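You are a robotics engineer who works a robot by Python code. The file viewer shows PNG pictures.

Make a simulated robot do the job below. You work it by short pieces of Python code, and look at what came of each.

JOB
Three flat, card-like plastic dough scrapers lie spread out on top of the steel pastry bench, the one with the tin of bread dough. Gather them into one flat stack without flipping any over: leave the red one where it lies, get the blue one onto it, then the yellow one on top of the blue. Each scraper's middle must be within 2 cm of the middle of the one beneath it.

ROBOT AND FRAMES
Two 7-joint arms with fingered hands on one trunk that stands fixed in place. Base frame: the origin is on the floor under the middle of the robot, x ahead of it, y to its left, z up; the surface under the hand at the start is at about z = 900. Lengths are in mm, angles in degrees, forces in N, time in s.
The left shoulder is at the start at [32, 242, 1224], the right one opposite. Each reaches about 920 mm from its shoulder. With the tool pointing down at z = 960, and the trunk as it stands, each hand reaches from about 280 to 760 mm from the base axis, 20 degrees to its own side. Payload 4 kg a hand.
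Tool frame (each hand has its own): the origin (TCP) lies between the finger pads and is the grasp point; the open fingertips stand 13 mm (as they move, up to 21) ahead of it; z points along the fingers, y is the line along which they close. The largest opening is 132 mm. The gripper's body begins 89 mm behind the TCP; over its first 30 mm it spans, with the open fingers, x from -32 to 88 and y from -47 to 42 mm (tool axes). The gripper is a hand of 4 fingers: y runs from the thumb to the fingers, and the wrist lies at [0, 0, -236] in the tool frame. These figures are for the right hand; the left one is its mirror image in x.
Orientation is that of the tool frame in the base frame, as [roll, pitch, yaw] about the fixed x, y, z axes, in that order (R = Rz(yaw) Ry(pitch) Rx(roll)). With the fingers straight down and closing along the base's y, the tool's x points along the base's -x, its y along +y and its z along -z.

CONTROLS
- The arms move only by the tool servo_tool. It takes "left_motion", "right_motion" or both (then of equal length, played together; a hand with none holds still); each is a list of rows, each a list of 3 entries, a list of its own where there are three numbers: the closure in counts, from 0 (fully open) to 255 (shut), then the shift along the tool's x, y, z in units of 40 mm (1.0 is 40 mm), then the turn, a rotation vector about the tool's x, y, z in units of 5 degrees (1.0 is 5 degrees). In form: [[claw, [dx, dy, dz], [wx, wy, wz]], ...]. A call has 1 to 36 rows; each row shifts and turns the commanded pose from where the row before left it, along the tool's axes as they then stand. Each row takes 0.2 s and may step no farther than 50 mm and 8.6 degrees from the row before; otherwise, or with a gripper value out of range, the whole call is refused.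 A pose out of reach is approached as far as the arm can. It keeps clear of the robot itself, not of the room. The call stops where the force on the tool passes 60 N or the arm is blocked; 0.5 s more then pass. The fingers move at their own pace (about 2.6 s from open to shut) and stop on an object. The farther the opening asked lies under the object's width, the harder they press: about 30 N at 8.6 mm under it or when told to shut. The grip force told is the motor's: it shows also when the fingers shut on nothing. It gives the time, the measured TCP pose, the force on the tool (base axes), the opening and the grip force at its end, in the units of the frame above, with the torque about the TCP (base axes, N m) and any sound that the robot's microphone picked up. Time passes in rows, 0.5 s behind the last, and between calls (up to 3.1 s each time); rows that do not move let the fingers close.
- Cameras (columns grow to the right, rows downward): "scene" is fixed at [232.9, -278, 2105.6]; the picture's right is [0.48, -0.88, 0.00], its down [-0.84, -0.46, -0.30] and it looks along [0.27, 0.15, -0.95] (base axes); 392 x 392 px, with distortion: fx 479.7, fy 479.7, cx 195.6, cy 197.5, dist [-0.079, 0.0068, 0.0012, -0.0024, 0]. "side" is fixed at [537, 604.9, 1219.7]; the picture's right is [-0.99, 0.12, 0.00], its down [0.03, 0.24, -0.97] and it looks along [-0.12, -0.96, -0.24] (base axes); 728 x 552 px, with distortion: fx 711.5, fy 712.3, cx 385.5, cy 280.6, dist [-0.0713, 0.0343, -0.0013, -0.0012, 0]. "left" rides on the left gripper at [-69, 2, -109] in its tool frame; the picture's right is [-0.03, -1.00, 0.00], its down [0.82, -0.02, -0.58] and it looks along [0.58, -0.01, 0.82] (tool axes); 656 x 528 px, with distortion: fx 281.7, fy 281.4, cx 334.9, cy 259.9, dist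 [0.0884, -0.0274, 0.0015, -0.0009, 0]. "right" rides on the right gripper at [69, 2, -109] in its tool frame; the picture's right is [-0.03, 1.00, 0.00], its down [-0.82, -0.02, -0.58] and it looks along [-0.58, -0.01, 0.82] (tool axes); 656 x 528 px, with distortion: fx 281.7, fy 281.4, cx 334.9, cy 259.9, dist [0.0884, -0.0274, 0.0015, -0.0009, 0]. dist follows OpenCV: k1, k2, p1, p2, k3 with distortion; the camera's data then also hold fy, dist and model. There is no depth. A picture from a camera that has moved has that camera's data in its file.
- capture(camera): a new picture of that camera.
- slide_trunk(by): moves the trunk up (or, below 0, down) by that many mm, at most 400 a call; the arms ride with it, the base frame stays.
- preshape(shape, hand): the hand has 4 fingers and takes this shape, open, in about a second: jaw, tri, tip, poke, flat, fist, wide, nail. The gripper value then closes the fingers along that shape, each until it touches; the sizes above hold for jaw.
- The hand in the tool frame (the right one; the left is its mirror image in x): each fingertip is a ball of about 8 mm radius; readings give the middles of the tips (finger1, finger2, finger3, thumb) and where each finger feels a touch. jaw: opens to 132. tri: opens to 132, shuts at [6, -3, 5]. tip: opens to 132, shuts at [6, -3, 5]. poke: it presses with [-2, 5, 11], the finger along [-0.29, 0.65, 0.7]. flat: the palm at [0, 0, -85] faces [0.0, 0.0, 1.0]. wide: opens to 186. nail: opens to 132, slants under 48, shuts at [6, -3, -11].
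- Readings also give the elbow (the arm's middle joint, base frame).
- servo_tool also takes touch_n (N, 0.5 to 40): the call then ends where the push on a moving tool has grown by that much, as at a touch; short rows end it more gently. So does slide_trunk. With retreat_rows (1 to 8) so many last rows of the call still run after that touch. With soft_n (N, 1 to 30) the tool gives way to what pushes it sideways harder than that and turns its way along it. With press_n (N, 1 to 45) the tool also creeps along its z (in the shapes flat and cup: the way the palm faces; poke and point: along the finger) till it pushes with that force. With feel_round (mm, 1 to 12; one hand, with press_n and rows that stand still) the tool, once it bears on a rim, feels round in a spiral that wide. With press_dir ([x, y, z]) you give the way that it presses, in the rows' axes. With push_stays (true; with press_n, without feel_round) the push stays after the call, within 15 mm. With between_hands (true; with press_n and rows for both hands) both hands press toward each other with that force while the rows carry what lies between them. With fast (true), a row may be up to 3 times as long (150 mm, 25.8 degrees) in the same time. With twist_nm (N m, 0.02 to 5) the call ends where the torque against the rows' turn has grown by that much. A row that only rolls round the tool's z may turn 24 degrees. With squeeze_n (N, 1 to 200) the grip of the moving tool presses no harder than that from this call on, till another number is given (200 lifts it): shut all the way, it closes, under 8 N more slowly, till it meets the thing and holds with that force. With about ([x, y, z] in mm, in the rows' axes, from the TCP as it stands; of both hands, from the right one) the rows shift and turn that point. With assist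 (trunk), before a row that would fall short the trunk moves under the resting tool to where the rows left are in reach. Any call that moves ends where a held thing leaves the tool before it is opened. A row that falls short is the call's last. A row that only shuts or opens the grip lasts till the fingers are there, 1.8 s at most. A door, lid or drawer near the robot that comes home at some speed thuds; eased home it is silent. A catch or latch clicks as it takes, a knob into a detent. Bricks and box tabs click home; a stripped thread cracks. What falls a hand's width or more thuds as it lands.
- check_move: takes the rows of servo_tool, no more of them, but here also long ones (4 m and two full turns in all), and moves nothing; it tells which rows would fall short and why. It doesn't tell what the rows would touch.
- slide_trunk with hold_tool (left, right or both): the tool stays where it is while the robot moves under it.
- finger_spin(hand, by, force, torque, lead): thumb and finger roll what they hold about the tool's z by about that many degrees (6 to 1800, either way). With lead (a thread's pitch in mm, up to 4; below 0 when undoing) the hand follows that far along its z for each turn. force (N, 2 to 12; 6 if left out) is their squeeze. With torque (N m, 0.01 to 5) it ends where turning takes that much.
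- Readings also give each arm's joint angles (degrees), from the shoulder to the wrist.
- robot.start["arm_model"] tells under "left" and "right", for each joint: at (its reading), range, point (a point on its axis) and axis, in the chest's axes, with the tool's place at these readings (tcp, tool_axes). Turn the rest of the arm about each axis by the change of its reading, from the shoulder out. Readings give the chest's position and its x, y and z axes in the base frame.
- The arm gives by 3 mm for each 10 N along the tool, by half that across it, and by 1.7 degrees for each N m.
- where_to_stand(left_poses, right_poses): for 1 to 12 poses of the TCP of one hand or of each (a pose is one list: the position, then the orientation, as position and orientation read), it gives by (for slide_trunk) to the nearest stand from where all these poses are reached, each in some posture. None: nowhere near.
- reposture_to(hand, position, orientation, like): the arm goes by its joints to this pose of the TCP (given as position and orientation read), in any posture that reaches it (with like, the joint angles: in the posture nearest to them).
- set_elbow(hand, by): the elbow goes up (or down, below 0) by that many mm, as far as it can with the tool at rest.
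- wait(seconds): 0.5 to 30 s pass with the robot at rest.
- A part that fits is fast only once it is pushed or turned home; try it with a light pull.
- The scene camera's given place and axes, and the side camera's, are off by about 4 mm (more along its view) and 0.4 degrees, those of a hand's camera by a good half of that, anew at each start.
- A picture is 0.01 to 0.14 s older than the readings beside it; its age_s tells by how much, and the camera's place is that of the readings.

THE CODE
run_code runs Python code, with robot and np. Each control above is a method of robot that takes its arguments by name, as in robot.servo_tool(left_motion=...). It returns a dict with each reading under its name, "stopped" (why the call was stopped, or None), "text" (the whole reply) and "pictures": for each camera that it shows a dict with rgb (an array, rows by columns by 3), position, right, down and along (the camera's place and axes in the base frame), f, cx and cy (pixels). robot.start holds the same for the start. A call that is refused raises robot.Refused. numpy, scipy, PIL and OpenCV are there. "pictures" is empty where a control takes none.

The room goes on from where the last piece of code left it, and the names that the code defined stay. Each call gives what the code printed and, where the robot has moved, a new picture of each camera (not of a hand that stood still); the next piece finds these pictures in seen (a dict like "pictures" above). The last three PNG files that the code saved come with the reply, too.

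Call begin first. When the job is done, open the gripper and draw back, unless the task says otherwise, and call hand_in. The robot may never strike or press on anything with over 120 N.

Request:
begin()

```text
The code runs in /workdir/runs/start0.
clock: 0.0
left_position: [540.9, 147.1, 1119.7]
left_orientation: [180.0, -0.2, 179.9]
left_force: [-0.5, -0.4, 0.4]
left_wrist_torque: [0.01, 0.03, 0.03]
left_finger_gap: 131.8
left_grip_force: 0.0
left_shape: jaw
left_fingertips: [[-17.8, 74.2, 5.0], [18.3, 74.1, 4.7], [18.2, -73.8, 5.2], [-18.1, -74.2, 4.6]]
left_joint angles: [94.0, 29.2, -69.6, 87.3, -89.9, 111.0, -31.7]
left_elbow: [357.1, 392.1, 1239.5]
right_position: [536.0, -392.8, 1121.9]
right_orientation: [179.9, 0.1, -180.0]
right_force: [-0.5, 0.3, -0.3]
right_wrist_torque: [-0.03, -0.02, 0.05]
right_finger_gap: 131.9
right_grip_force: 0.0
right_shape: jaw
right_fingertips: [[18.6, 74.0, 5.5], [-18.0, 73.9, 5.3], [-18.0, -74.6, 4.9], [18.8, -73.8, 5.3]]
right_joint angles: [89.0, 54.1, -61.4, 85.2, -94.7, 115.2, 119.6]
right_elbow: [263.0, -513.7, 1222.9]
trunk travel left (down, up): [-450.0, 305.0]
chest position: [13.7, -0.3, 1222.5]
chest axes: [[0.9988, 0.0, -0.0484], [0.0, 1.0, 0.0], [0.0484, 0.0, 0.9988]]
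at 0 s; pictures: scene, right, left, side
```

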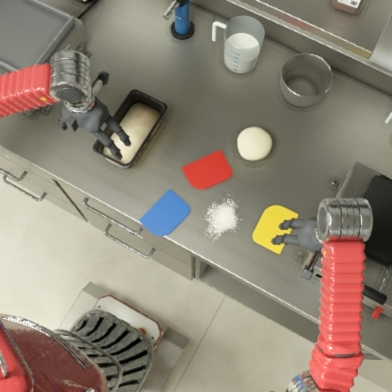

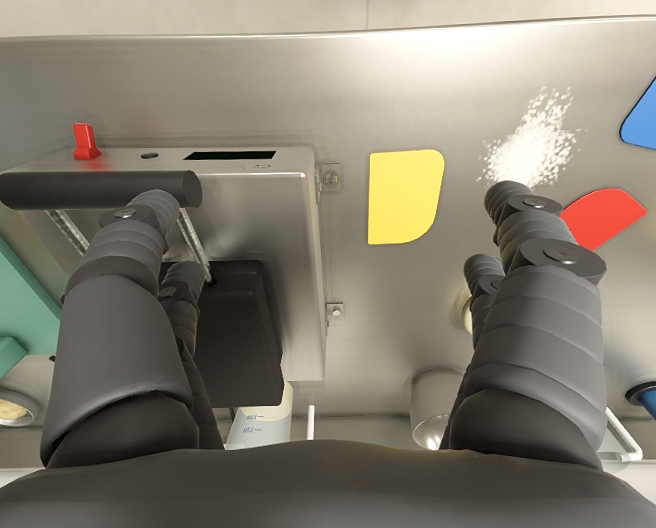

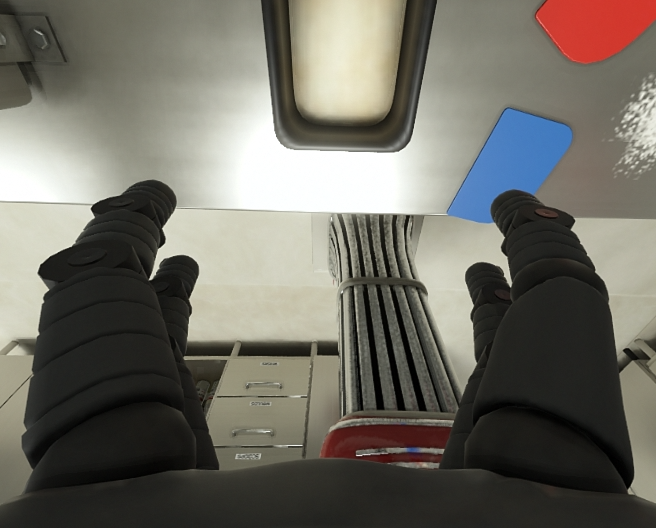

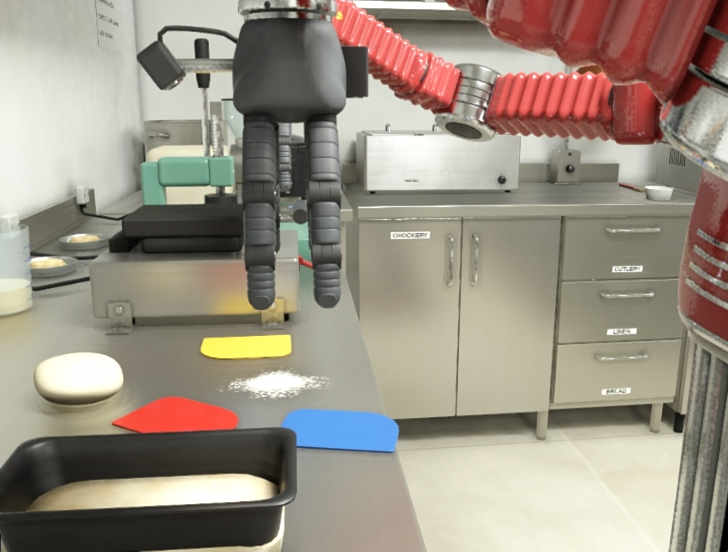

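```python
import numpy as np, cv2
from PIL import Image
print(robot.start.keys())
P=robot.start['pictures']
for k,v in P.items():
    print(k,{a:b for a,b in v.items() if a!='rgb'})
def save(pic,name,box=None,scale=3):
    im=Image.fromarray(np.asarray(pic['rgb']).astype(np.uint8))
    if box: im=im.crop(box)
    im=im.resize((int(im.width*scale),int(im.height*scale)),Image.LANCZOS)
    im.save(name)
save(P['scene'],'scene.png',None,3)
save(P['side'],'side.png',(0,300,460,552),3)
save(P['left'],'left.png',(400,0,656,260),4)
print(robot.start['arm_model'])
```

```text
dict_keys(['stopped', 'text', 'clock', 'left_position', 'left_orientation', 'left_force', 'left_wrist_torque', 'left_finger_gap', 'left_grip_force', 'left_shape', 'left_fingertips', 'left_joint angles', 'left_elbow', 'right_position', 'right_orientation', 'right_force', 'right_wrist_torque', 'right_finger_gap', 'right_grip_force', 'right_shape', 'right_fingertips', 'right_joint angles', 'right_elbow', 'trunk travel left (down, up)', 'chest position', 'chest axes', 'pictures', 'arm_model'])
scene {'position': array([ 232.9, -278. , 2105.6]), 'right': array([ 0.4802, -0.8772,  0.    ]), 'down': array([-0.8361, -0.4577, -0.3026]), 'along': array([ 0.2654,  0.1453, -0.9531]), 'f': 479.7, 'cx': 195.6, 'cy': 197.5, 'fy': 479.7, 'dist': array([-0.079 ,  0.0068,  0.0012, -0.0024,  0.    ]), 'model': 'radial', 'age_s': 0.095}
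right {'position': array([ 468.7, -390.4, 1229.9]), 'right': array([2.440e-02, 9.997e-01, 7.000e-04]), 'down': array([ 0.8171, -0.0204,  0.5762]), 'along': array([ 0.576 , -0.0135, -0.8174]), 'f': 281.7, 'cx': 334.9, 'cy': 259.9, 'fy': 281.4, 'dist': array([ 0.0884, -0.0274,  0.0015, -0.0009,  0.    ]), 'model': 'radial', 'age_s': 0.08}
left {'position': array([ 611.9,  148.1, 1229.8]), 'right': array([ 2.530e-02, -9.997e-01, -7.000e-04]), 'down': array([-0.8151, -0.021 ,  0.5789]), 'along': array([-0.5787, -0.014 , -0.8154]), 'f': 281.7, 'cx': 334.9, 'cy': 259.9, 'fy': 281.4, 'dist': array([ 0.0884, -0.0274,  0.0015, -0.0009,  0.    ]), 'model': 'radial', 'age_s': 0.076}
side {'position': array([ 537. ,  604.9, 1219.7]), 'right': array([-0.9924,  0.1228,  0.    ]), 'down': array([ 0.0292,  0.2363, -0.9712]), 'along': array([-0.1193, -0.9639, -0.2381]), 'f': 711.5, 'cx': 385.5, 'cy': 280.6, 'fy': 712.3, 'dist': array([-0.0713,  0.0343, -0.0013, -0.0012,  0.    ]), 'model': 'radial', 'age_s': 0.09}
{'left': {'at': [93.97, 29.18, -69.59, 87.27, -89.89, 111.05, -31.67], 'range': [[-66.0, 170.0], [-23.0, 147.0], [-147.0, 147.0], [2.0, 144.0], [-164.0, 164.0], [-115.0, 115.0], [-172.0, 172.0]], 'point': [[18.7, 170.4, 1.5], [18.7, 242.4, 1.5], [111.1, 294.1, 8.0], [340.0, 389.6, 34.8], [415.5, 322.8, 76.1], [520.4, 146.6, 161.0], [523.0, 146.6, 106.0]], 'axis': [[0.0, -1.0, 0.0], [-0.0702, 0.0, 0.9975], [-0.871, -0.4875, -0.0613], [0.2353, -0.3045, -0.923], [-0.4723, 0.7942, -0.3824], [0.8499, 0.5253, 0.0413], [-0.0485, -0.0001, 0.9988]], 'slides': [False, False, False, False, False, False, False], 'tcp': [531.8, 146.6, -75.1], 'tool_axes': [[-0.9988, -0.0003, -0.0485], [-0.0003, 1.0, 0.0], [0.0485, 0.0001, -0.9988]]}, 'right': {'at': [89.0, 54.06, -61.45, 85.19, -94.7, 115.22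, 119.55], 'range': [[-66.0, 170.0], [-23.0, 147.0], [-147.0, 147.0], [2.0, 144.0], [-164.0, 164.0], [-115.0, 115.0], [-172.0, 172.0]], 'point': [[18.7, -170.4, 1.5], [18.7, -242.4, 1.5], [81.0, -328.2, 0.5], [248.4, -512.7, 12.4], [344.6, -492.4, 59.4], [514.5, -393.4, 162.3], [517.2, -393.4, 107.4]], 'axis': [[0.0, -1.0, 0.0], [-0.0164, 0.0, -0.9999], [0.5869, -0.8096, -0.0096], [-0.3725, -0.2805, 0.8846], [0.7656, 0.4458, 0.4638], [-0.4922, 0.8702, -0.024], [0.0486, 0.0, -0.9988]], 'slides': [False, False, False, False, False, False, False], 'tcp': [526.0, -393.4, -73.8], 'tool_axes': [[-0.9988, 0.0005, -0.0486], [0.0005, 1.0, 0.0], [0.0486, 0.0, -0.9988]]}}
at 0 s; pictures: scene.png, side.png, left.png
```

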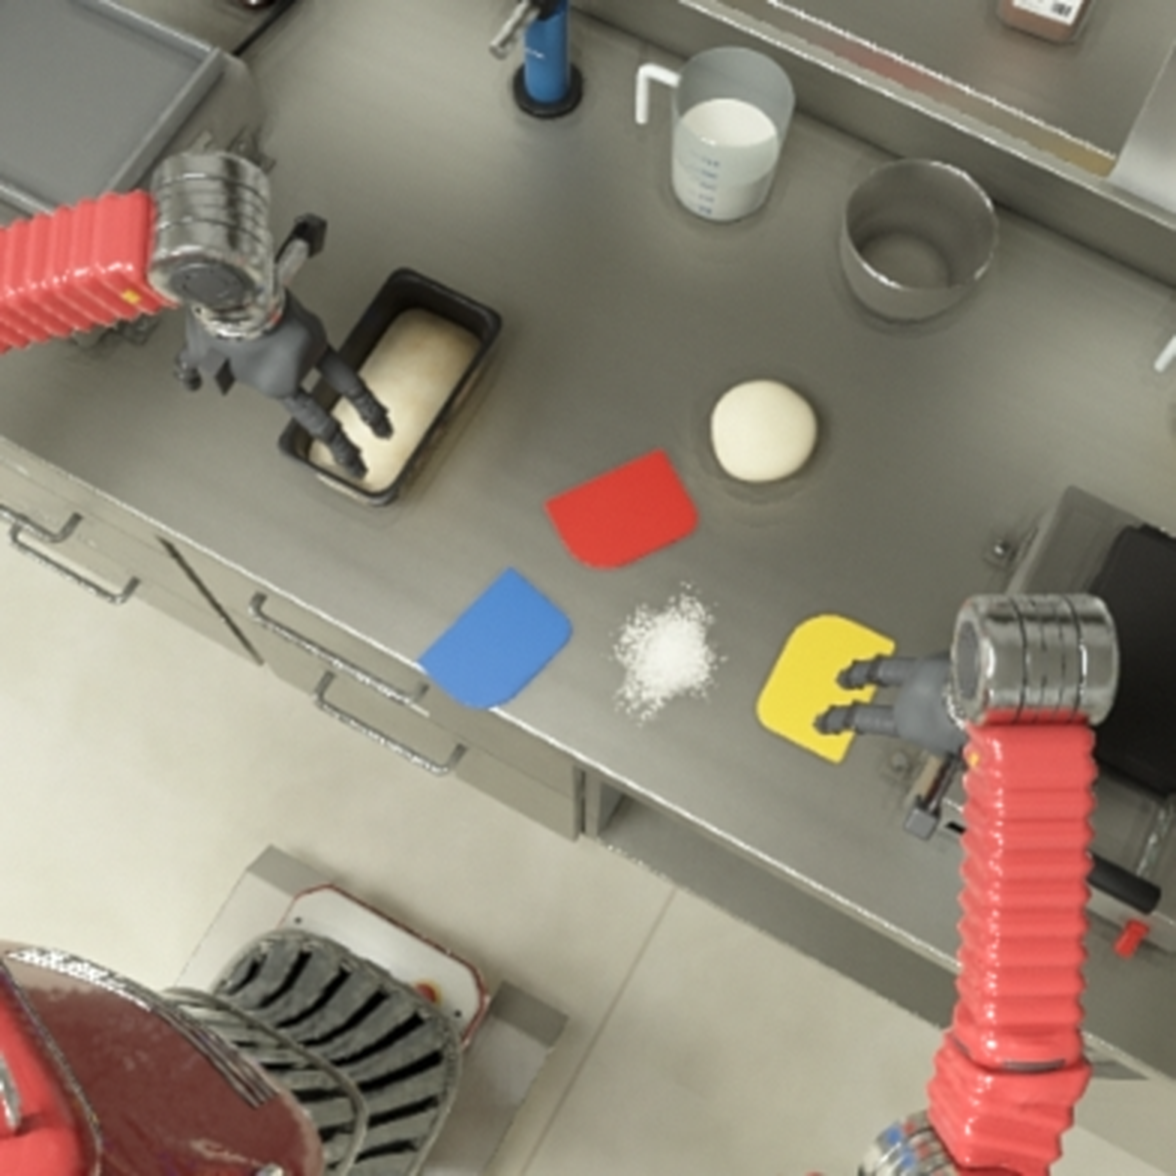

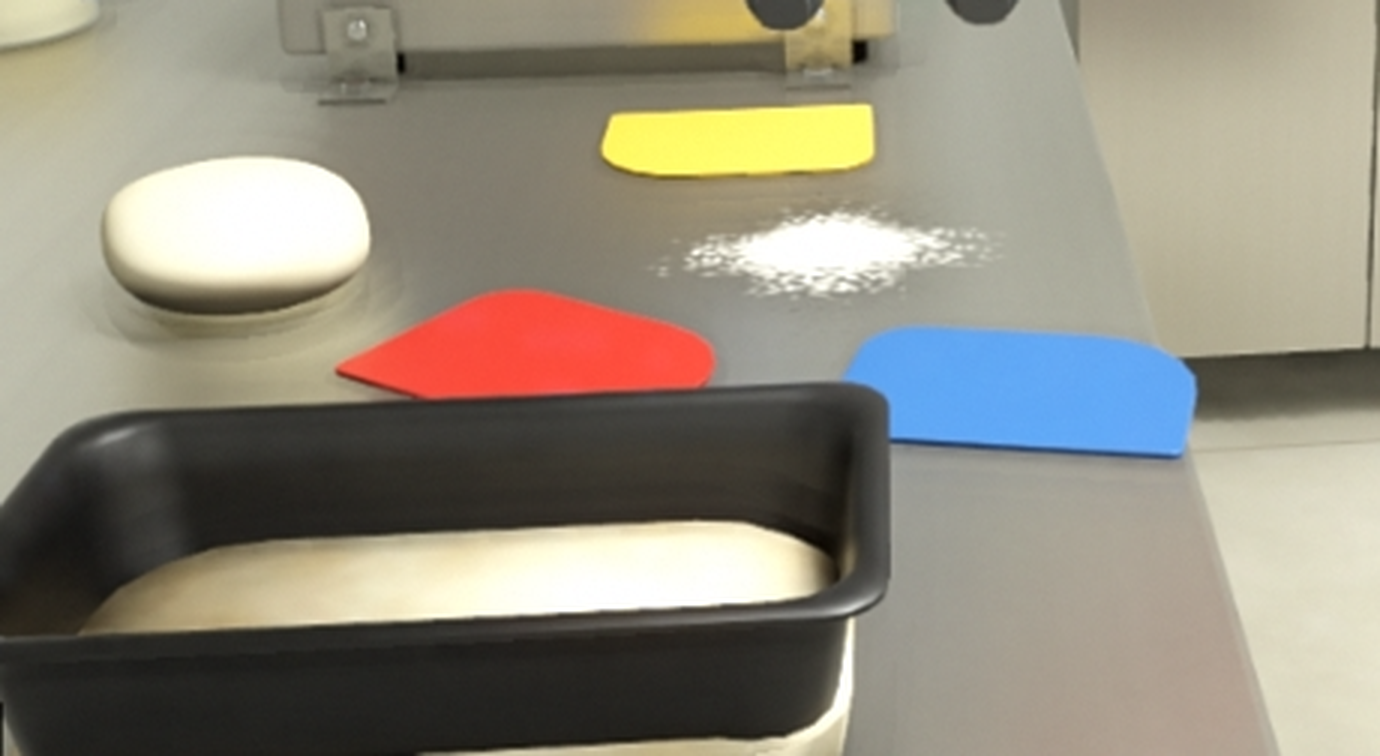

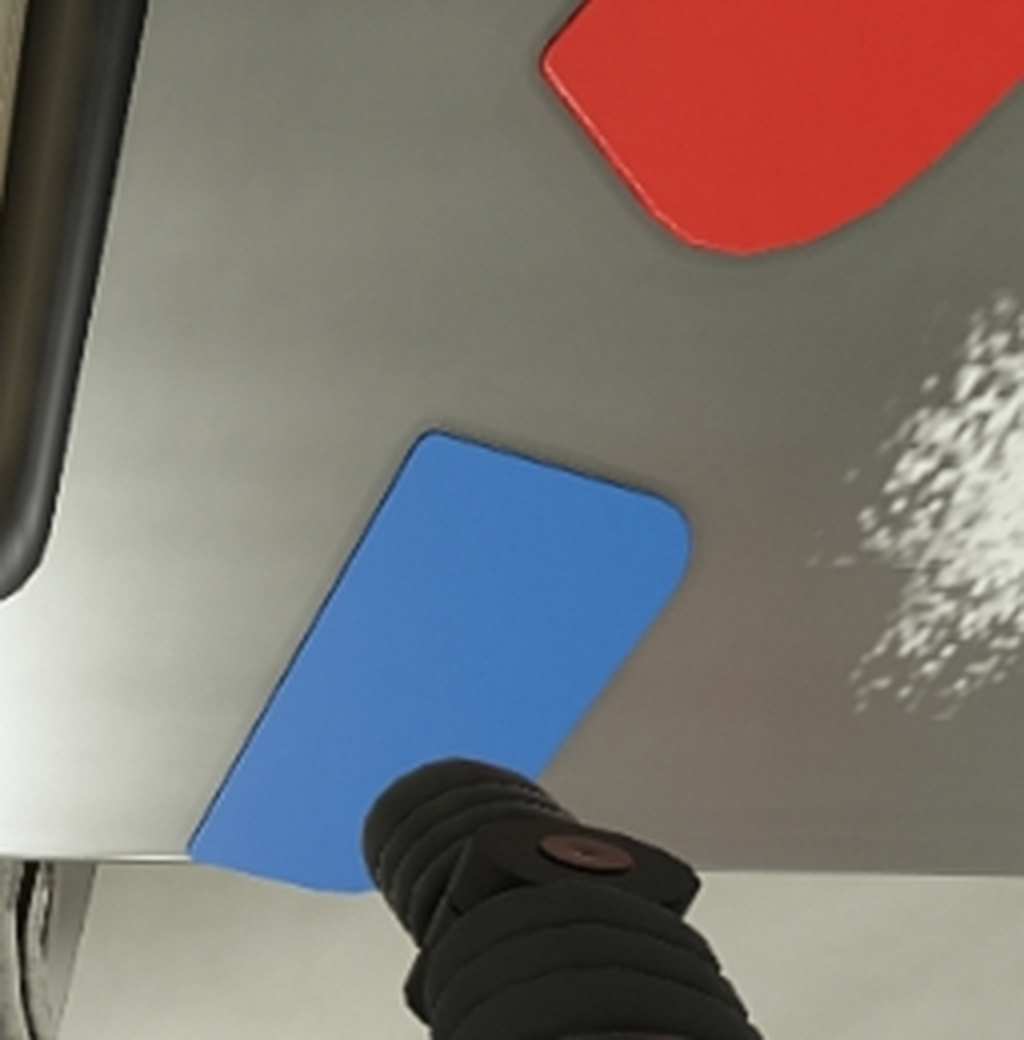

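```python
from scipy.spatial.transform import Rotation as Rot
def Kd(p):
    K=np.array([[p['f'],0,p['cx']],[0,p.get('fy',p['f']),p['cy']],[0,0,1.]])
    return K,np.array(p.get('dist',np.zeros(5)),float)
def Rc(p):
    return np.stack([p['right'],p['down'],p['along']],1)
def rays(p,uv):
    K,d=Kd(p)
    uv=np.asarray(uv,float).reshape(-1,1,2)
    n=cv2.undistortPointsIter(uv,K,d,None,None,(cv2.TERM_CRITERIA_COUNT|cv2.TERM_CRITERIA_EPS,100,1e-9)).reshape(-1,2)
    return np.c_[n,np.ones(len(n))]@Rc(p).T
def onplane(p,uv,z=900):
    r=rays(p,uv); o=np.array(p['position'])
    return o+r*((z-o[2])/r[:,2])[:,None]
def proj(p,X):
    K,d=Kd(p)
    X=np.asarray(X,float).reshape(-1,3)
    c=(X-p['position'])@Rc(p)
    uv,_=cv2.projectPoints(c,np.zeros(3),np.zeros(3),K,d)
    return uv.reshape(-1,2)
def ortho(p,x0=300,x1=800,y0=-450,y1=250,z=900,s=1.5):
    # up = +x, left = +y
    xs=np.arange(x1,x0,-1/s); ys=np.arange(y1,y0,-1/s)
    Y,X=np.meshgrid(ys,xs)
    pts=np.stack([X,Y,np.full_like(X,z)],-1).reshape(-1,3)
    c=(pts-p['position'])@Rc(p)
    K,d=Kd(p)
    zz=np.where(c[:,2]>1,c[:,2],np.nan)
    x=c[:,0]/zz;y=c[:,1]/zz;r2=x*x+y*y
    rad=1+d[0]*r2+d[1]*r2*r2
    xd=x*rad+2*d[2]*x*y+d[3]*(r2+2*x*x); yd=y*rad+d[2]*(r2+2*y*y)+2*d[3]*x*y
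    u=K[0,0]*xd+K[0,2]; v=K[1,1]*yd+K[1,2]
    bad=~(r2<2.6)
    u[bad]=-10;v[bad]=-10
    im=cv2.remap(np.asarray(p['rgb']).astype(np.uint8),u.reshape(X.shape).astype(np.float32),v.reshape(X.shape).astype(np.float32),cv2.INTER_CUBIC)
    return im,xs,ys
def grid(im,xs,ys,step=50):
    im=im.copy()
    for x in range(int(np.ceil(xs.min()/step)*step),int(xs.max())+1,step):
        r=int(np.argmin(abs(xs-x))); im[r,::3]=(0,255,255); cv2.putText(im,str(x),(2,r-2),0,0.4,(0,255,255),1)
    for y in range(int(np.ceil(ys.min()/step)*step),int(ys.max())+1,step):
        c=int(np.argmin(abs(ys-y))); im[::3,c]=(0,255,255); cv2.putText(im,str(y),(c+2,12),0,0.4,(0,255,255),1)
    return im
def mask(rgb,col):
    h=cv2.cvtColor(np.asarray(rgb).astype(np.uint8),cv2.COLOR_RGB2HSV).astype(int)
    H,S,V=h[...,0],h[...,1],h[...,2]
    if col=='red': m=((H<8)|(H>172))&(S>130)&(V>90)
    if col=='blue': m=(H>98)&(H<118)&(S>90)&(V>70)
    if col=='yellow': m=(H>20)&(H<35)&(S>110)&(V>130)
    return m.astype(np.uint8)
def blob(p,col,near,z=902,s=2,rad=130):
    im,xs,ys=ortho(p,near[0]-rad,near[0]+rad,near[1]-rad,near[1]+rad,z,s)
    m=mask(im,col)
    n,l,st,ce=cv2.connectedComponentsWithStats(m)
    if n<2: return None
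    i=1+np.argmax(st[1:,4])
    rr,cc=np.nonzero(l==i)
    pts=np.c_[xs[rr],ys[cc]].astype(np.float32)
    rect=cv2.minAreaRect(pts)
    return dict(cen=pts.mean(0).round(1),area=len(pts)/s/s,rc=np.round(rect[0],1),size=np.round(rect[1],1),ang=round(rect[2],1),pts=pts)
def pb(b): return None if b is None else {k:v for k,v in b.items() if k!='pts'}
for k in ['scene','left','right']:
    im,xs,ys=ortho(P[k]); Image.fromarray(grid(im,xs,ys)).save('o_%s.png'%k)
for k in P:
    for col,near in [('red',(550,-70)),('blue',(420,-50)),('yellow',(520,-300))]:
        print(k,col,pb(blob(P[k],col,near)))
```

```text
scene red {'cen': array([640.7, -84.4], dtype=float32), 'area': 7819.5, 'rc': array([647.9, -86.8]), 'size': array([ 86.5, 117.9]), 'ang': 55.8}
scene blue {'cen': array([491. , -47.6], dtype=float32), 'area': 9232.25, 'rc': array([489.6, -48.5]), 'size': array([ 83.8, 118.7]), 'ang': 76.3}
scene yellow {'cen': array([ 591.9, -305.7], dtype=float32), 'area': 7956.0, 'rc': array([ 592.7, -310.7]), 'size': array([115.1,  88.9]), 'ang': 0.7}
right red {'cen': array([642.2, -68.6], dtype=float32), 'area': 4914.0, 'rc': array([641.6, -72.1]), 'size': array([86.7, 68.8]), 'ang': 55.3}
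right blue {'cen': array([532. , -84.2], dtype=float32), 'area': 1106.25, 'rc': array([531.7, -88.6]), 'size': array([60.1, 30.5]), 'ang': 30.6}
right yellow {'cen': array([ 603.6, -312. ], dtype=float32), 'area': 7784.25, 'rc': array([ 603. , -311.5]), 'size': array([94., 85.]), 'ang': 0.0}
left red {'cen': array([632.2, -75.4], dtype=float32), 'area': 3250.0, 'rc': array([628.4, -72.5]), 'size': array([ 43.4, 103.4]), 'ang': 1.4}
left blue {'cen': array([504.3, -47.3], dtype=float32), 'area': 7745.75, 'rc': array([501.3, -50.8]), 'size': array([ 87.3, 117. ]), 'ang': 76.6}
left yellow None
side red {'cen': array([ 648.8, -107. ], dtype=float32), 'area': 4966.25, 'rc': array([ 643.2, -117.2]), 'size': array([93.5, 73.5]), 'ang': 90.0}
side blue {'cen': array([498. , -59.1], dtype=float32), 'area': 9291.25, 'rc': array([500.9, -59.6]), 'size': array([ 90.3, 118.5]), 'ang': 76.3}
side yellow {'cen': array([ 602.1, -329.7], dtype=float32), 'area': 9403.25, 'rc': array([ 601.2, -329. ]), 'size': array([102. ,  97.5]), 'ang': 90.0}
at 0 s; pictures: o_scene.png, o_left.png, o_right.png
```

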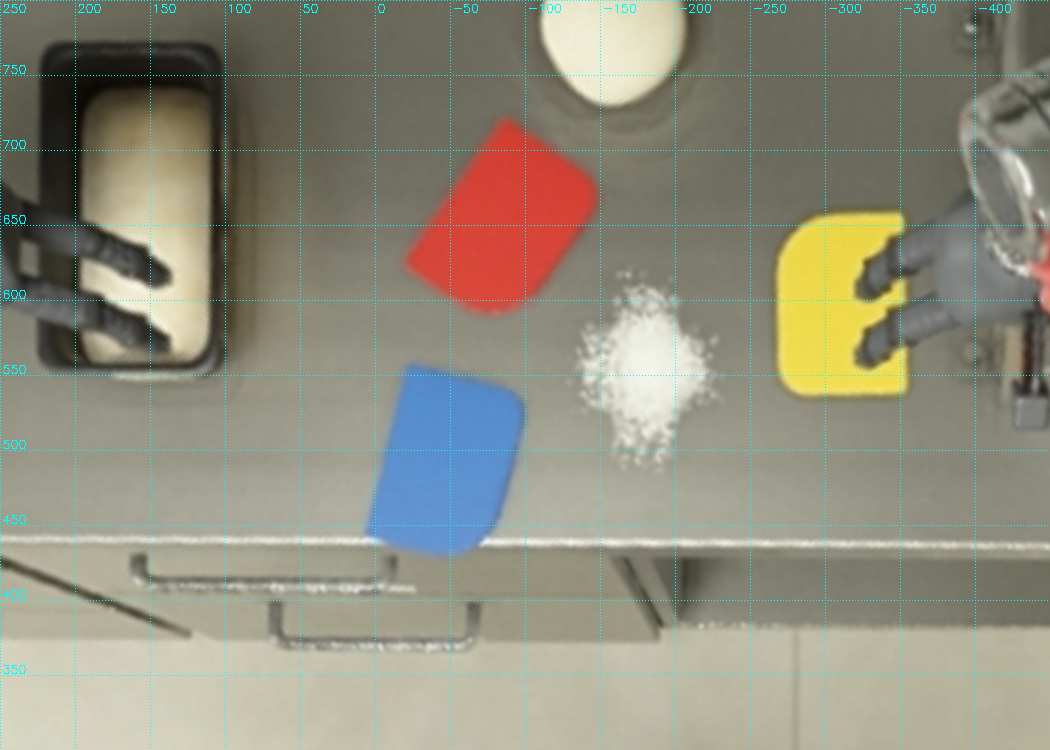

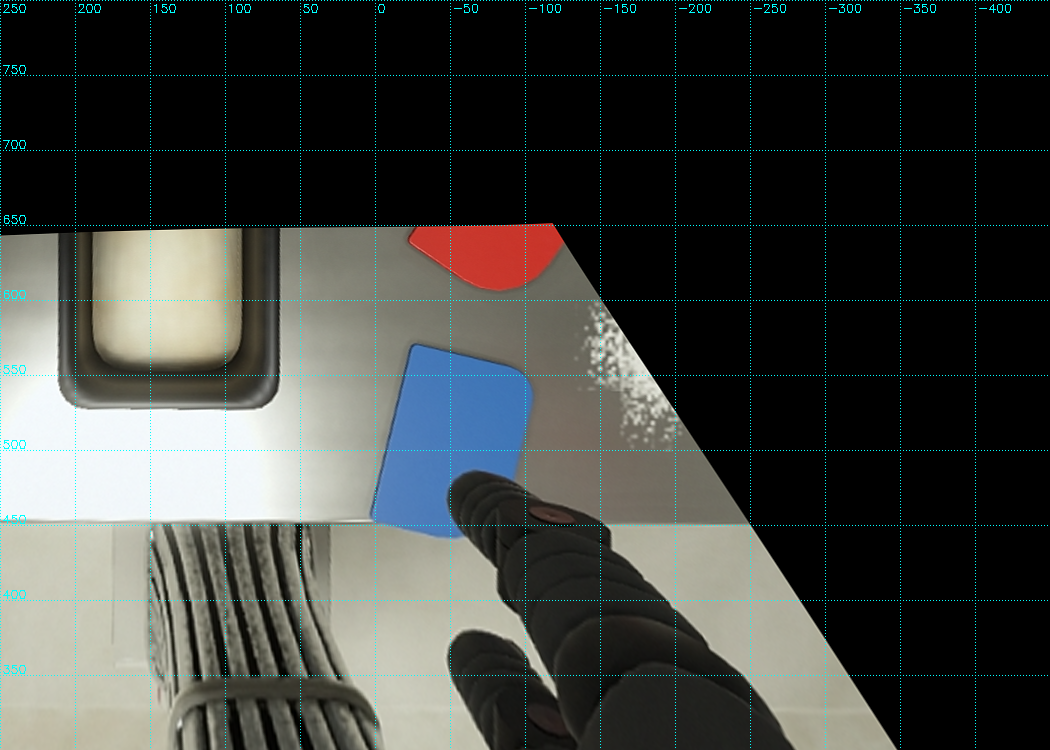

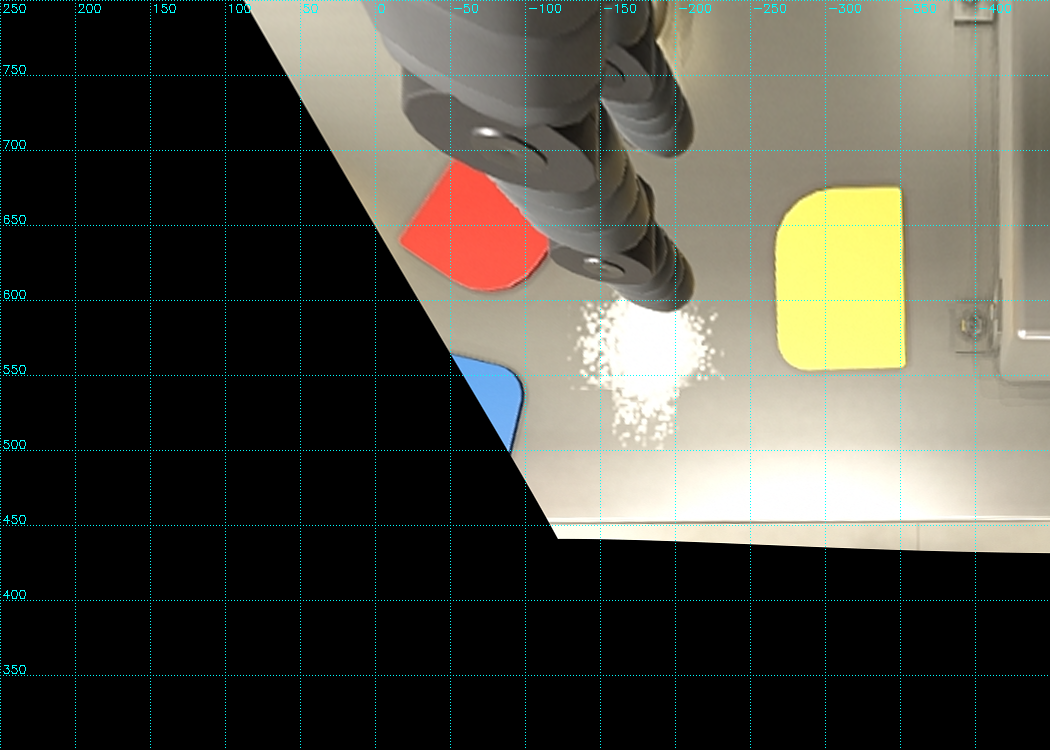

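```python
S=dict(robot.start)
def upd(r):
    for k,v in r.items():
        if k!='pictures': S[k]=v
    return r
def RM(o): return Rot.from_euler('xyz',o,degrees=True).as_matrix()
def EU(R): return Rot.from_matrix(R).as_euler('xyz',degrees=True)
def pose(h): return np.array(S[h+'_position'],float),RM(S[h+'_orientation'])
def Rside(yaw,pitch,up=1):
    z=np.array([np.cos(np.radians(yaw))*np.cos(np.radians(pitch)),np.sin(np.radians(yaw))*np.cos(np.radians(pitch)),-np.sin(np.radians(pitch))])
    x=np.array([-np.sin(np.radians(yaw)),np.cos(np.radians(yaw)),0])*up
    return np.stack([x,np.cross(z,x),z],1)
def Rdown(yaw): return RM([180,0,180+yaw])
def PL(p,R): return [float(a) for a in list(p)+list(EU(R))]
for up in (1,-1):
  for yaw in (0,-15,-30,-45):
    try:
        r=robot.where_to_stand(left_poses=[PL([430,-45,901],Rside(yaw,0,up)),PL([400,-30,901],Rside(yaw,0,up)),PL([620,-60,935],Rside(yaw-21,22,up))])
        print('L',up,yaw,r['text'][:300])
    except Exception as e: print(e)
for up in (1,-1):
  for yaw in (0,15,30,45):
    try:
        r=robot.where_to_stand(right_poses=[PL([430,-310,901],Rside(yaw,0,up)),PL([400,-310,901],Rside(yaw,0,up)),PL([620,-60,935],Rside(yaw-35,22,up))])
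        print('R',up,yaw,r['text'][:300])
    except Exception as e: print(e)
```

```text
L 1 0 by: 0.0
L 1 -15 by: 0.0
L 1 -30 by: 0.0
L 1 -45 by: 0.0
L -1 0 by: 0.0
L -1 -15 by: 0.0
L -1 -30 by: 0.0
L -1 -45 by: 0.0
R 1 0 by: 0.0
R 1 15 by: 0.0
R 1 30 by: 0.0
R 1 45 by: 0.0
R -1 0 by: 0.0
R -1 15 by: 0.0
R -1 30 by: 0.0
R -1 45 by: 0.0
at 0 s; pictures: scene, side
```

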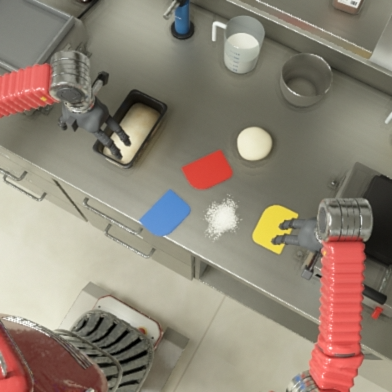

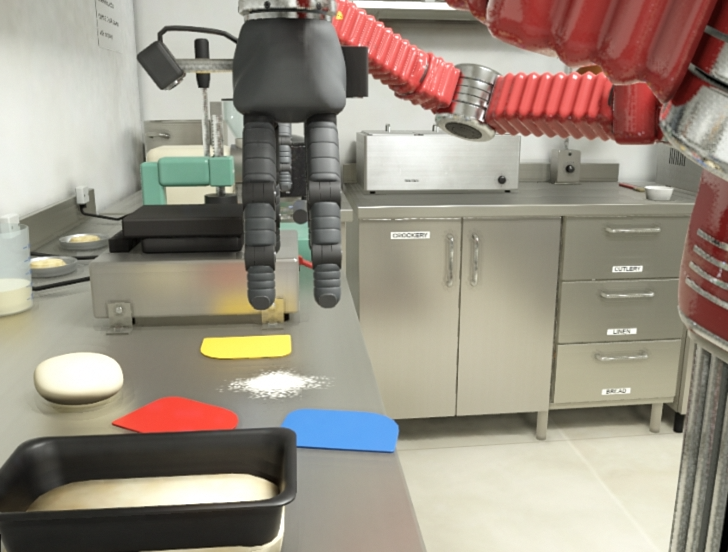

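```python
def mkrows(p0,R0,wps,claw,step=25,astep=6):
    rows=[];p=np.array(p0,float);R=R0
    for wp in wps:
        p1,R1=np.array(wp[0],float),wp[1]
        c=wp[2] if len(wp)>2 else claw
        rv=Rot.from_matrix(R.T@R1).as_rotvec()
        n=max(1,int(np.ceil(max(np.linalg.norm(p1-p)/step,np.degrees(np.linalg.norm(rv))/astep))))
        dp=(p1-p)/n; dR=Rot.from_rotvec(rv/n).as_matrix()
        for i in range(n):
            rows.append([c,[float(a) for a in R.T@dp/40],[float(a) for a in np.degrees(rv/n)/5]])
            R=R@dR; p=p+dp
    return rows
CL={'left':0,'right':0}
def show(h):
    print(h,'pos',S[h+'_position'],'ori',S[h+'_orientation'],'F',S[h+'_force'],'T',S[h+'_wrist_torque'],'gap',S[h+'_finger_gap'],'grip',S[h+'_grip_force'],'\n  q',S[h+'_joint angles'],'elb',S[h+'_elbow'],'stopped',S['stopped'])
def go(h,wps,claw=None,step=25,astep=6,hold=0,verbose=False,**kw):
    if claw is None: claw=CL[h]
    p,R=pose(h)
    rows=mkrows(p,R,wps,claw,step,astep)
    rows+= [[rows[-1][0] if rows else claw,[0,0,0],[0,0,0]]]*hold
    CL[h]=rows[-1][0]
    while rows:
        r=upd(robot.servo_tool(**{h+'_motion':rows[:36]},**kw)); rows=rows[36:]
        if r['stopped']: break
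    if verbose: print(r['text'])
    else: show(h)
    return r
def chk(h,wps,claw=None):
    p,R=pose(h)
    rows=mkrows(p,R,wps,CL[h] if claw is None else claw,200,30)
    r=robot.check_move(**{h+'_motion':rows}); print(r['text']); return r
AM=robot.start['arm_model']
def FK(h,q,chest=None):
    m=AM[h]
    cp,cA=(np.array(S['chest position']),np.array(S['chest axes']).T) if chest is None else chest
    T=np.eye(4);pts=[]
    for i in range(7):
        pt=np.array(m['point'][i]); ax=np.array(m['axis'][i]);ax=ax/np.linalg.norm(ax)
        pts.append((T@np.r_[pt,1])[:3])
        Ri=Rot.from_rotvec(ax*np.radians(q[i]-m['at'][i])).as_matrix()
        Ti=np.eye(4);Ti[:3,:3]=Ri;Ti[:3,3]=pt-Ri@pt
        T=T@Ti
    p=(T@np.r_[m['tcp'],1])[:3]; R=T[:3,:3]@np.array(m['tool_axes']).T
    return cp+cA@p, cA@R, [cp+cA@a for a in pts]
print(FK('left',S['left_joint angles'])[:2])
chk('left',[([520,0,1080],Rdown(-90))])
r=go('left',[([520,0,1080],Rdown(-90))],claw=255,hold=2,verbose=True)
```

```text
(array([ 541.34644387,  146.25944967, 1121.96581362]), array([[-9.99948008e-01,  2.98256093e-04,  1.29469491e-03],
       [ 2.97382328e-04,  9.99999921e-01, -3.12660306e-04],
       [-1.29475795e-03, -3.97722533e-04, -9.99947963e-01]]))
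every row is in reach
left fingertips at the last pose, as now bent (base frame): [[595.0, -18.0, 1077.0], [595.0, 18.0, 1077.0], [447.0, 17.0, 1077.0], [447.0, -19.0, 1077.0]]
clock: 4.7
left_position: [519.0, -1.0, 1082.2]
left_orientation: [-180.0, 0.2, 90.3]
left_force: [0.5, 0.6, -0.1]
left_mean force: [0.05, 0.05, 0.05]
left_wrist_torque: [-0.02, 0.0, -0.04]
left_finger_gap: 11.1
left_grip_force: 0.1
left_shape: jaw
left_fingertips: [[-17.7, 14.1, 5.7], [17.6, 13.7, 4.7], [18.2, -13.6, 4.8], [-17.8, -14.5, 5.3]]
left_joint angles: [96.5, 12.7, -80.6, 82.4, -87.4, 100.6, -109.4]
left_elbow: [382.7, 292.3, 1255.7]
right_position: [535.9, -392.9, 1121.6]
right_orientation: [179.9, 0.0, -180.0]
right_force: [-0.4, -0.3, -0.2]
right_mean force: [-0.34, -0.07, -0.09]
right_wrist_torque: [0.01, 0.01, -0.02]
right_finger_gap: 131.9
right_grip_force: 0.1
right_shape: jaw
right_fingertips: [[18.6, 74.0, 5.5], [-18.0, 73.9, 5.3], [-18.0, -74.6, 4.9], [18.8, -73.8, 5.3]]
right_joint angles: [88.3, 54.2, -61.7, 85.4, -94.9, 114.5, 119.5]
right_elbow: [260.4, -513.5, 1226.7]
left joints allow a turn about the tool's z of: [60.0, -280.0]
trunk travel left (down, up): [-450.0, 305.0]
chest position: [13.2, 0.5, 1228.4]
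chest axes: [[0.999, 0.0, -0.0456], [0.0, 1.0, 0.0001], [0.0456, -0.0001, 0.999]]
at 5 s; pictures: scene, left, side
```

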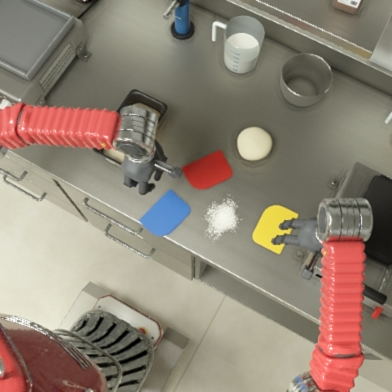

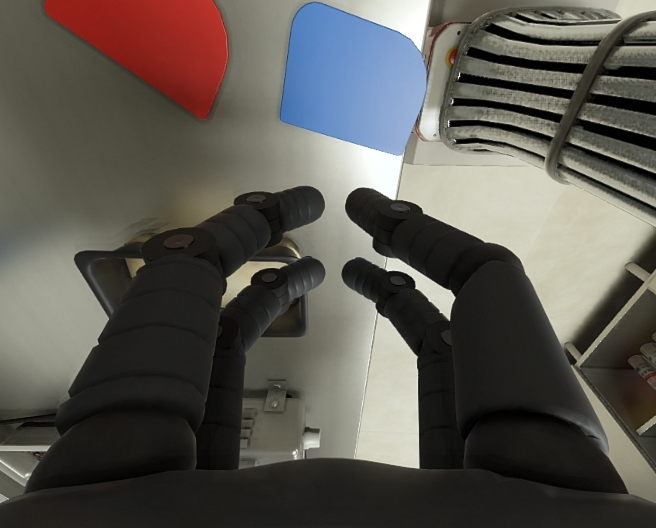

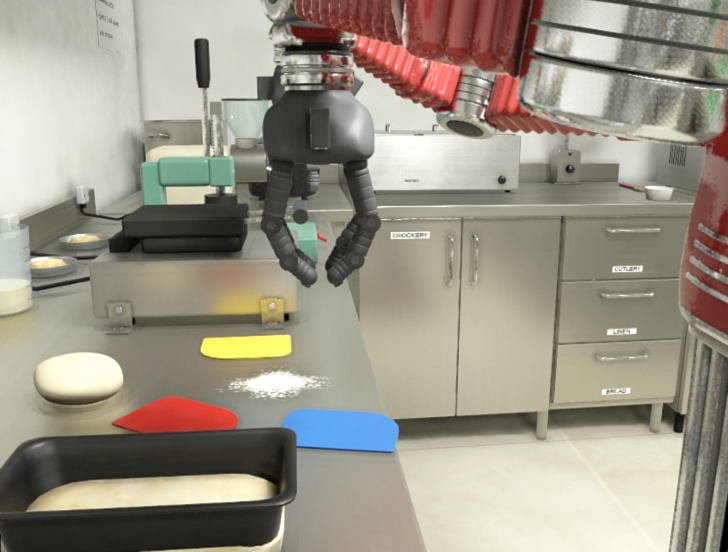

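```python
r=go('left',[],claw=255,hold=3)
print(S['left_fingertips'])
def planeview(p,o,a,b,ra,rb,s=4):
    A=np.arange(ra[0],ra[1],1/s);B=np.arange(rb[0],rb[1],1/s)
    AA,BB=np.meshgrid(A,B)
    X=o+AA[...,None]*a+BB[...,None]*b
    uv=proj(p,X.reshape(-1,3)).reshape(AA.shape+(2,)).astype(np.float32)
    im=cv2.remap(np.asarray(p['rgb']).astype(np.uint8),uv[...,0],uv[...,1],cv2.INTER_CUBIC)
    for v in range(int(np.ceil(ra[0]/20)*20),ra[1],20):
        c=int((v-ra[0])*s); im[::4,c]=(0,255,255); cv2.putText(im,str(v),(c+2,12),0,0.4,(0,255,255),1)
    for v in range(int(np.ceil(rb[0]/20)*20),rb[1],20):
        c=int((v-rb[0])*s); im[c,::4]=(0,255,255); cv2.putText(im,str(v),(2,c-2),0,0.4,(0,255,255),1)
    return im
def cap(c):
    r=robot.capture(camera=c)
    return r['pictures'][c] if 'pictures' in r else r
sp=cap('side')
p,R=pose('left')
Image.fromarray(planeview(sp,p+R[:,0]*18,-R[:,1],R[:,2],(-100,100),(-250,40),3.5)).save('prof.png')
lp=cap('left')
print(pb(blob(lp,'blue',(500,-50))))
im,xs,ys=ortho(lp,380,760,-200,100,902,2.5); Image.fromarray(grid(im,xs,ys)).save('o_left.png')
```

```text
left pos [519.1, -1.0, 1082.1] ori [-180.0, 0.2, 90.3] F [0.2, -0.5, -0.7] T [0.0, -0.01, -0.03] gap 0.0 grip 29.4 
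  q [96.5, 12.7, -80.6, 82.4, -87.4, 100.6, -109.4] elb [382.7, 292.3, 1255.7] stopped None
[[-18.1, 5.8, 5.7], [18.2, 4.1, 4.2], [18.3, -5.9, 4.2], [-18.4, -3.8, 3.6]]
{'cen': array([520.6, -52.6], dtype=float32), 'area': 7333.0, 'rc': array([517.3, -51.6]), 'size': array([85.9, 95.1]), 'ang': 76.3}
at 6 s; pictures: scene, left, side, prof.png, o_left.png
```

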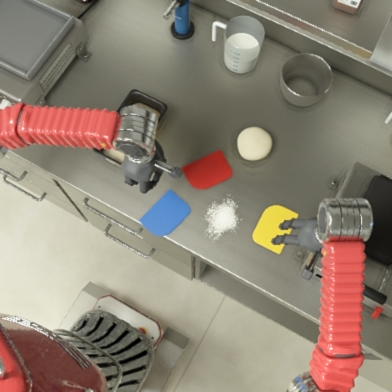

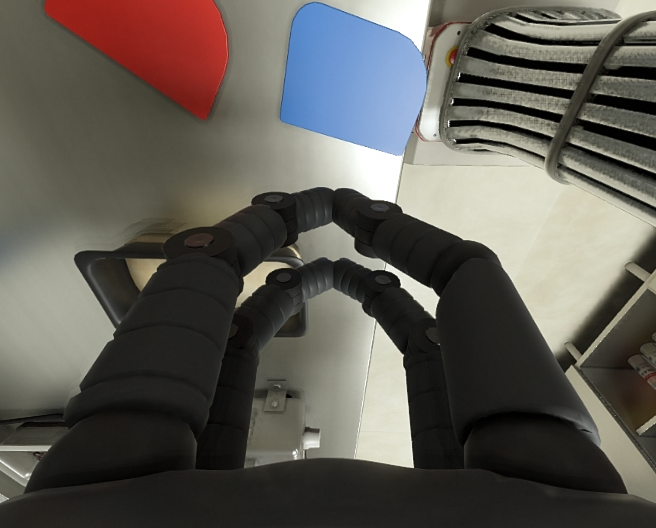

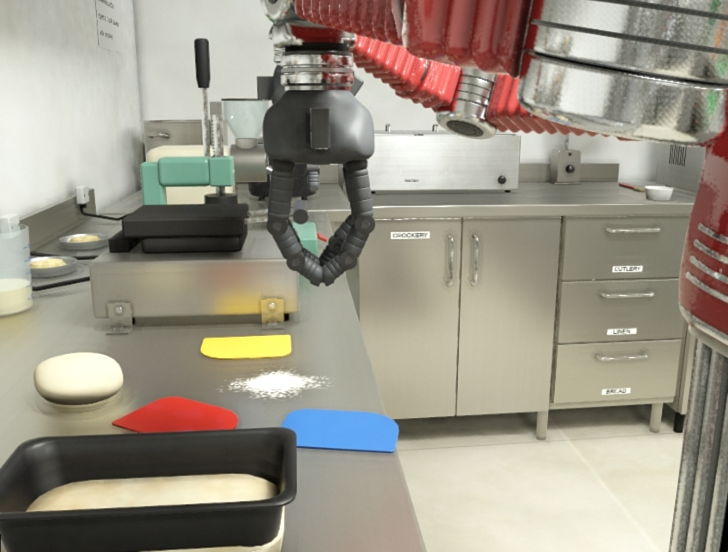

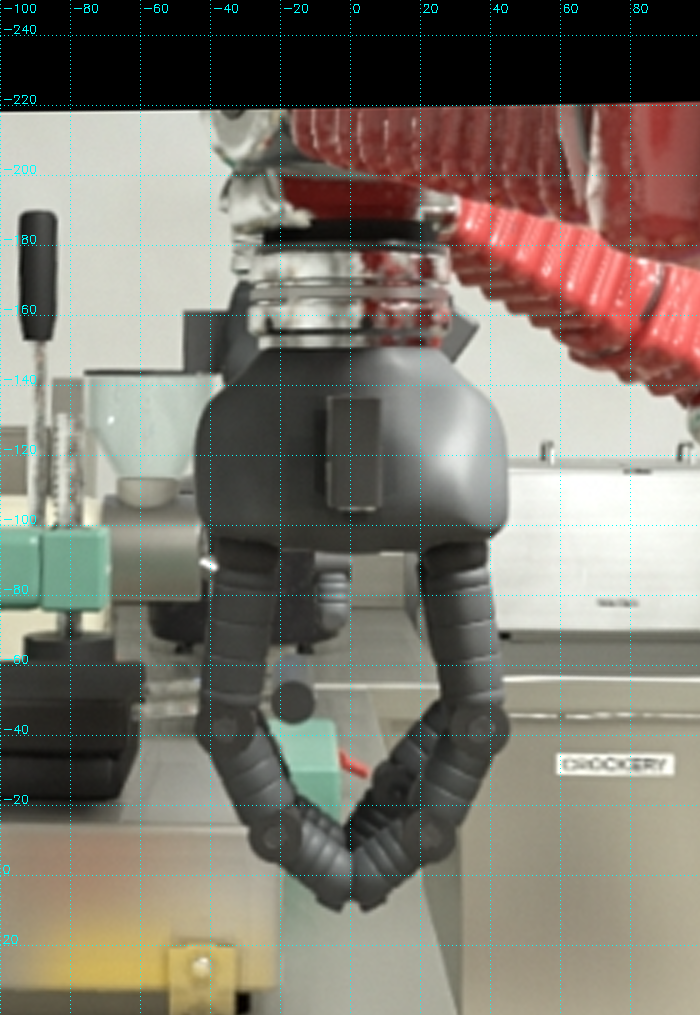

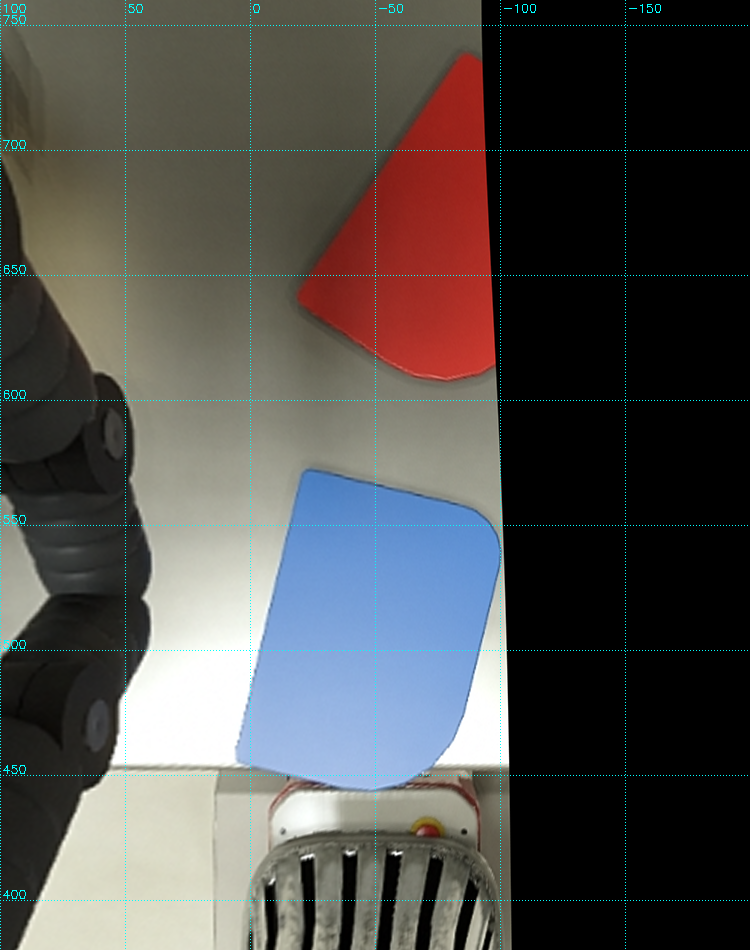

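```python
from scipy.optimize import least_squares
def IK(h,p,R,q0,w=0.02,chest=None):
    rng=np.array(AM[h]['range']); q0=np.clip(np.array(q0,float),rng[:,0]+1.01,rng[:,1]-1.01)
    def f(q):
        pp,RR,_=FK(h,q,chest)
        return np.r_[pp-p,np.degrees(Rot.from_matrix(R.T@RR).as_rotvec())*3,w*(q-q0)]
    s=least_squares(f,q0,bounds=(rng[:,0]+1,rng[:,1]-1))
    pp,RR,pts=FK(h,s.x,chest)
    return s.x.round(1),round(float(np.linalg.norm(s.fun[:6])),1),pts[3].round(0),pts[5].round(0)
rs=np.random.RandomState(0)
def allIK(h,p,R,n=12):
    rng=np.array(AM[h]['range']);out=[]
    for i in range(n):
        q0=rng[:,0]+(rng[:,1]-rng[:,0])*(0.2+0.6*rs.rand(7))
        s=IK(h,np.array(p,float),R,q0)
        if s[1]<1.5: out.append(s)
    return out
for up in (1,-1):
    for yaw in (0,-14):
        print('up',up,'yaw',yaw)
        for s in allIK('left',[428,-38,901],Rside(yaw,0,up),6): print('  ',s)
print('place')
for s in allIK('left',[625,-62,945],Rside(-35,25,1),6): print('  ',s)
```

```text
up 1 yaw 0
   (array([-27.3, -22. , -31.3, 105.6,  52.9,  21.4, -85. ]), 0.1, array([-106.,   96.,  937.]), array([192., -38., 901.]))
   (array([ 20.1,  11.9, -81.3, 105.7, -70. , -83.2,  83.7]), 0.0, array([143., 286., 895.]), array([192., -38., 901.]))
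   (array([   6.8,    8.2,  -67.5,  105.6,  100.8,   69.1, -100.2]), 0.1, array([ 70., 265., 877.]), array([192., -38., 901.]))
   (array([-27.3, -22. , -31.3, 105.6,  52.9,  21.3, -85. ]), 0.1, array([-106.,   96.,  937.]), array([192., -38., 901.]))
   (array([-27.3, -22. , -31.3, 105.6,  53. ,  21.4, -85.1]), 0.0, array([-106.,   96.,  937.]), array([192., -38., 901.]))
   (array([  6.9,   8.3, -67.6, 105.7, -79.1, -69.2,  79.7]), 0.0, array([ 70., 266., 877.]), array([192., -38., 901.]))
up 1 yaw -14
   (array([ -9. ,   7. , -48.3, 112.3, -80.5, -35. ,  73.5]), 0.1, array([-19., 263., 878.]), array([199.,  19., 901.]))
   (array([  5.3,  16.5, -64.1, 112.3, -73.8, -52.7,  79.4]), 0.0, array([ 62., 317., 883.]), array([199.,  19., 901.]))
   (array([ -29.7,  -22. ,  -23.4,  112.4,   97. ,   -3.4, -127.2]), 0.5, array([-117.,   99.,  941.]), array([199.,  20., 902.]))
   (array([ 11. ,  18.8, -70.1, 112.3, -71.3, -58.7,  81.6]), 0.0, array([ 92., 329., 890.]), array([199.,  19., 901.]))
up -1 yaw 0
   (array([  -9.7,   -1.7,  -50.4,  105.7,  -92.6,  -48.5, -102. ]), 0.0, array([-24., 209., 880.]), array([192., -38., 901.]))
   (array([ -14.8,   -6.4,  -44.9,  105.7,  -98.5,  -41. , -101. ]), 0.0, array([-52., 182., 890.]), array([192., -38., 901.]))
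   (array([ -6.9,   0.4, -53.2, 105.7,  90. ,  52.3,  77.9]), 0.0, array([ -8., 221., 877.]), array([192., -38., 901.]))
   (array([-10.9,  -2.8, -49.1, 105.6,  86.1,  46.8,  78.2]), 0.0, array([-30., 203., 882.]), array([192., -38., 901.]))
   (array([-16.9,  -8.6, -42.7, 105.6,  78.6,  37.9,  79.9]), 0.0, array([-62., 170., 895.]), array([192., -38., 901.]))
   (array([ 29.1,  12.5, -90.6, 105.7, -63.6, -91.9, -92.5]), 0.0, array([189., 290., 914.]), array([192., -38., 901.]))
up -1 yaw -14
   (array([ -13.1,    3.1,  -43.7,  112.3,  -82.7,  -29. , -108.1]), 0.0, array([-42., 241., 882.]), array([199.,  19., 901.]))
   (array([  -4. ,   11. ,  -53.9,  112.3,  -78. ,  -41.7, -104.4]), 0.0, array([ 10., 286., 877.]), array([199.,  19., 901.]))
   (array([ 17.1,  20.5, -76.7, 112.3, -68.6, -64.8, -95.9]), 0.0, array([124., 339., 900.]), array([199.,  19., 901.]))
   (array([   3.9,   15.8,  -62.5,  112.3,  -74.4,  -51.2, -101.2]), 0.0, array([ 54., 313., 882.]), array([199.,  19., 901.]))
   (array([ 13.1,  19.5, -72.5, 112.3, -70.4, -60.9, -97.5]), 0.0, array([104., 333., 893.]), array([199.,  19., 901.]))
place
   (array([ 45.8,  19.3, -60.2,  98.4,  12.7, -46.5,  37.4]), 0.0, array([278., 335., 990.]), array([ 449.,   61., 1045.]))
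   (array([ 21.7,  -9.4, -21.1,  98.4,  12.4, -56. , -13.5]), 0.0, array([173., 174., 910.]), array([ 449.,   61., 1045.]))
   (array([ 37.5,  13.6, -48.6,  98.4,  13.8, -48.9,  23.5]), 0.0, array([248., 304., 954.]), array([ 449.,   61., 1045.]))
   (array([ 34.9,  11.2, -44.8,  98.4,  13.9, -49.8,  18.7]), 0.0, array([238., 290., 944.]), array([ 449.,   61., 1045.]))
   (array([ 57.5,  23.8, -75.6,  98.4,  10.4, -43.9,  54.9]), 0.0, array([ 311.,  358., 1043.]), array([ 449.,   61., 1045.]))
at 6 s; pictures: none, as the robot has not moved
```

```python
r=go('left',[([526,-52,1010],Rdown(-13.7))],claw=197,hold=2)
r=go('left',[([526,-52,945],Rdown(-13.7))],claw=197,hold=2)
print(S['left_fingertips'])
lp=cap('left')
im,xs,ys=ortho(lp,400,640,-170,70,902,3.5); Image.fromarray(grid(im,xs,ys,20)).save('o_left.png')
```

```text
left pos [527.1, -51.9, 1008.9] ori [179.7, -0.1, 166.3] F [0.0, 0.0, -0.4] T [-0.01, 0.0, 0.02] gap 27.7 grip 0.0 
  q [91.3, 5.0, -85.0, 75.3, -92.6, 94.7, -33.4] elb [385.4, 243.8, 1224.3] stopped None
left pos [526.1, -52.6, 946.8] ori [-180.0, 0.2, 166.3] F [-0.3, -1.1, 0.3] T [0.01, -0.01, 0.02] gap 27.7 grip 0.0 
  q [86.2, 5.5, -88.3, 75.8, -96.6, 89.3, -33.4] elb [387.2, 244.1, 1189.9] stopped None
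[[-18.6, 24.2, 4.9], [17.8, 22.5, 7.0], [18.7, -21.7, 5.0], [-18.2, -23.2, 5.8]]
at 10 s; pictures: scene, left, side, o_left.png
```

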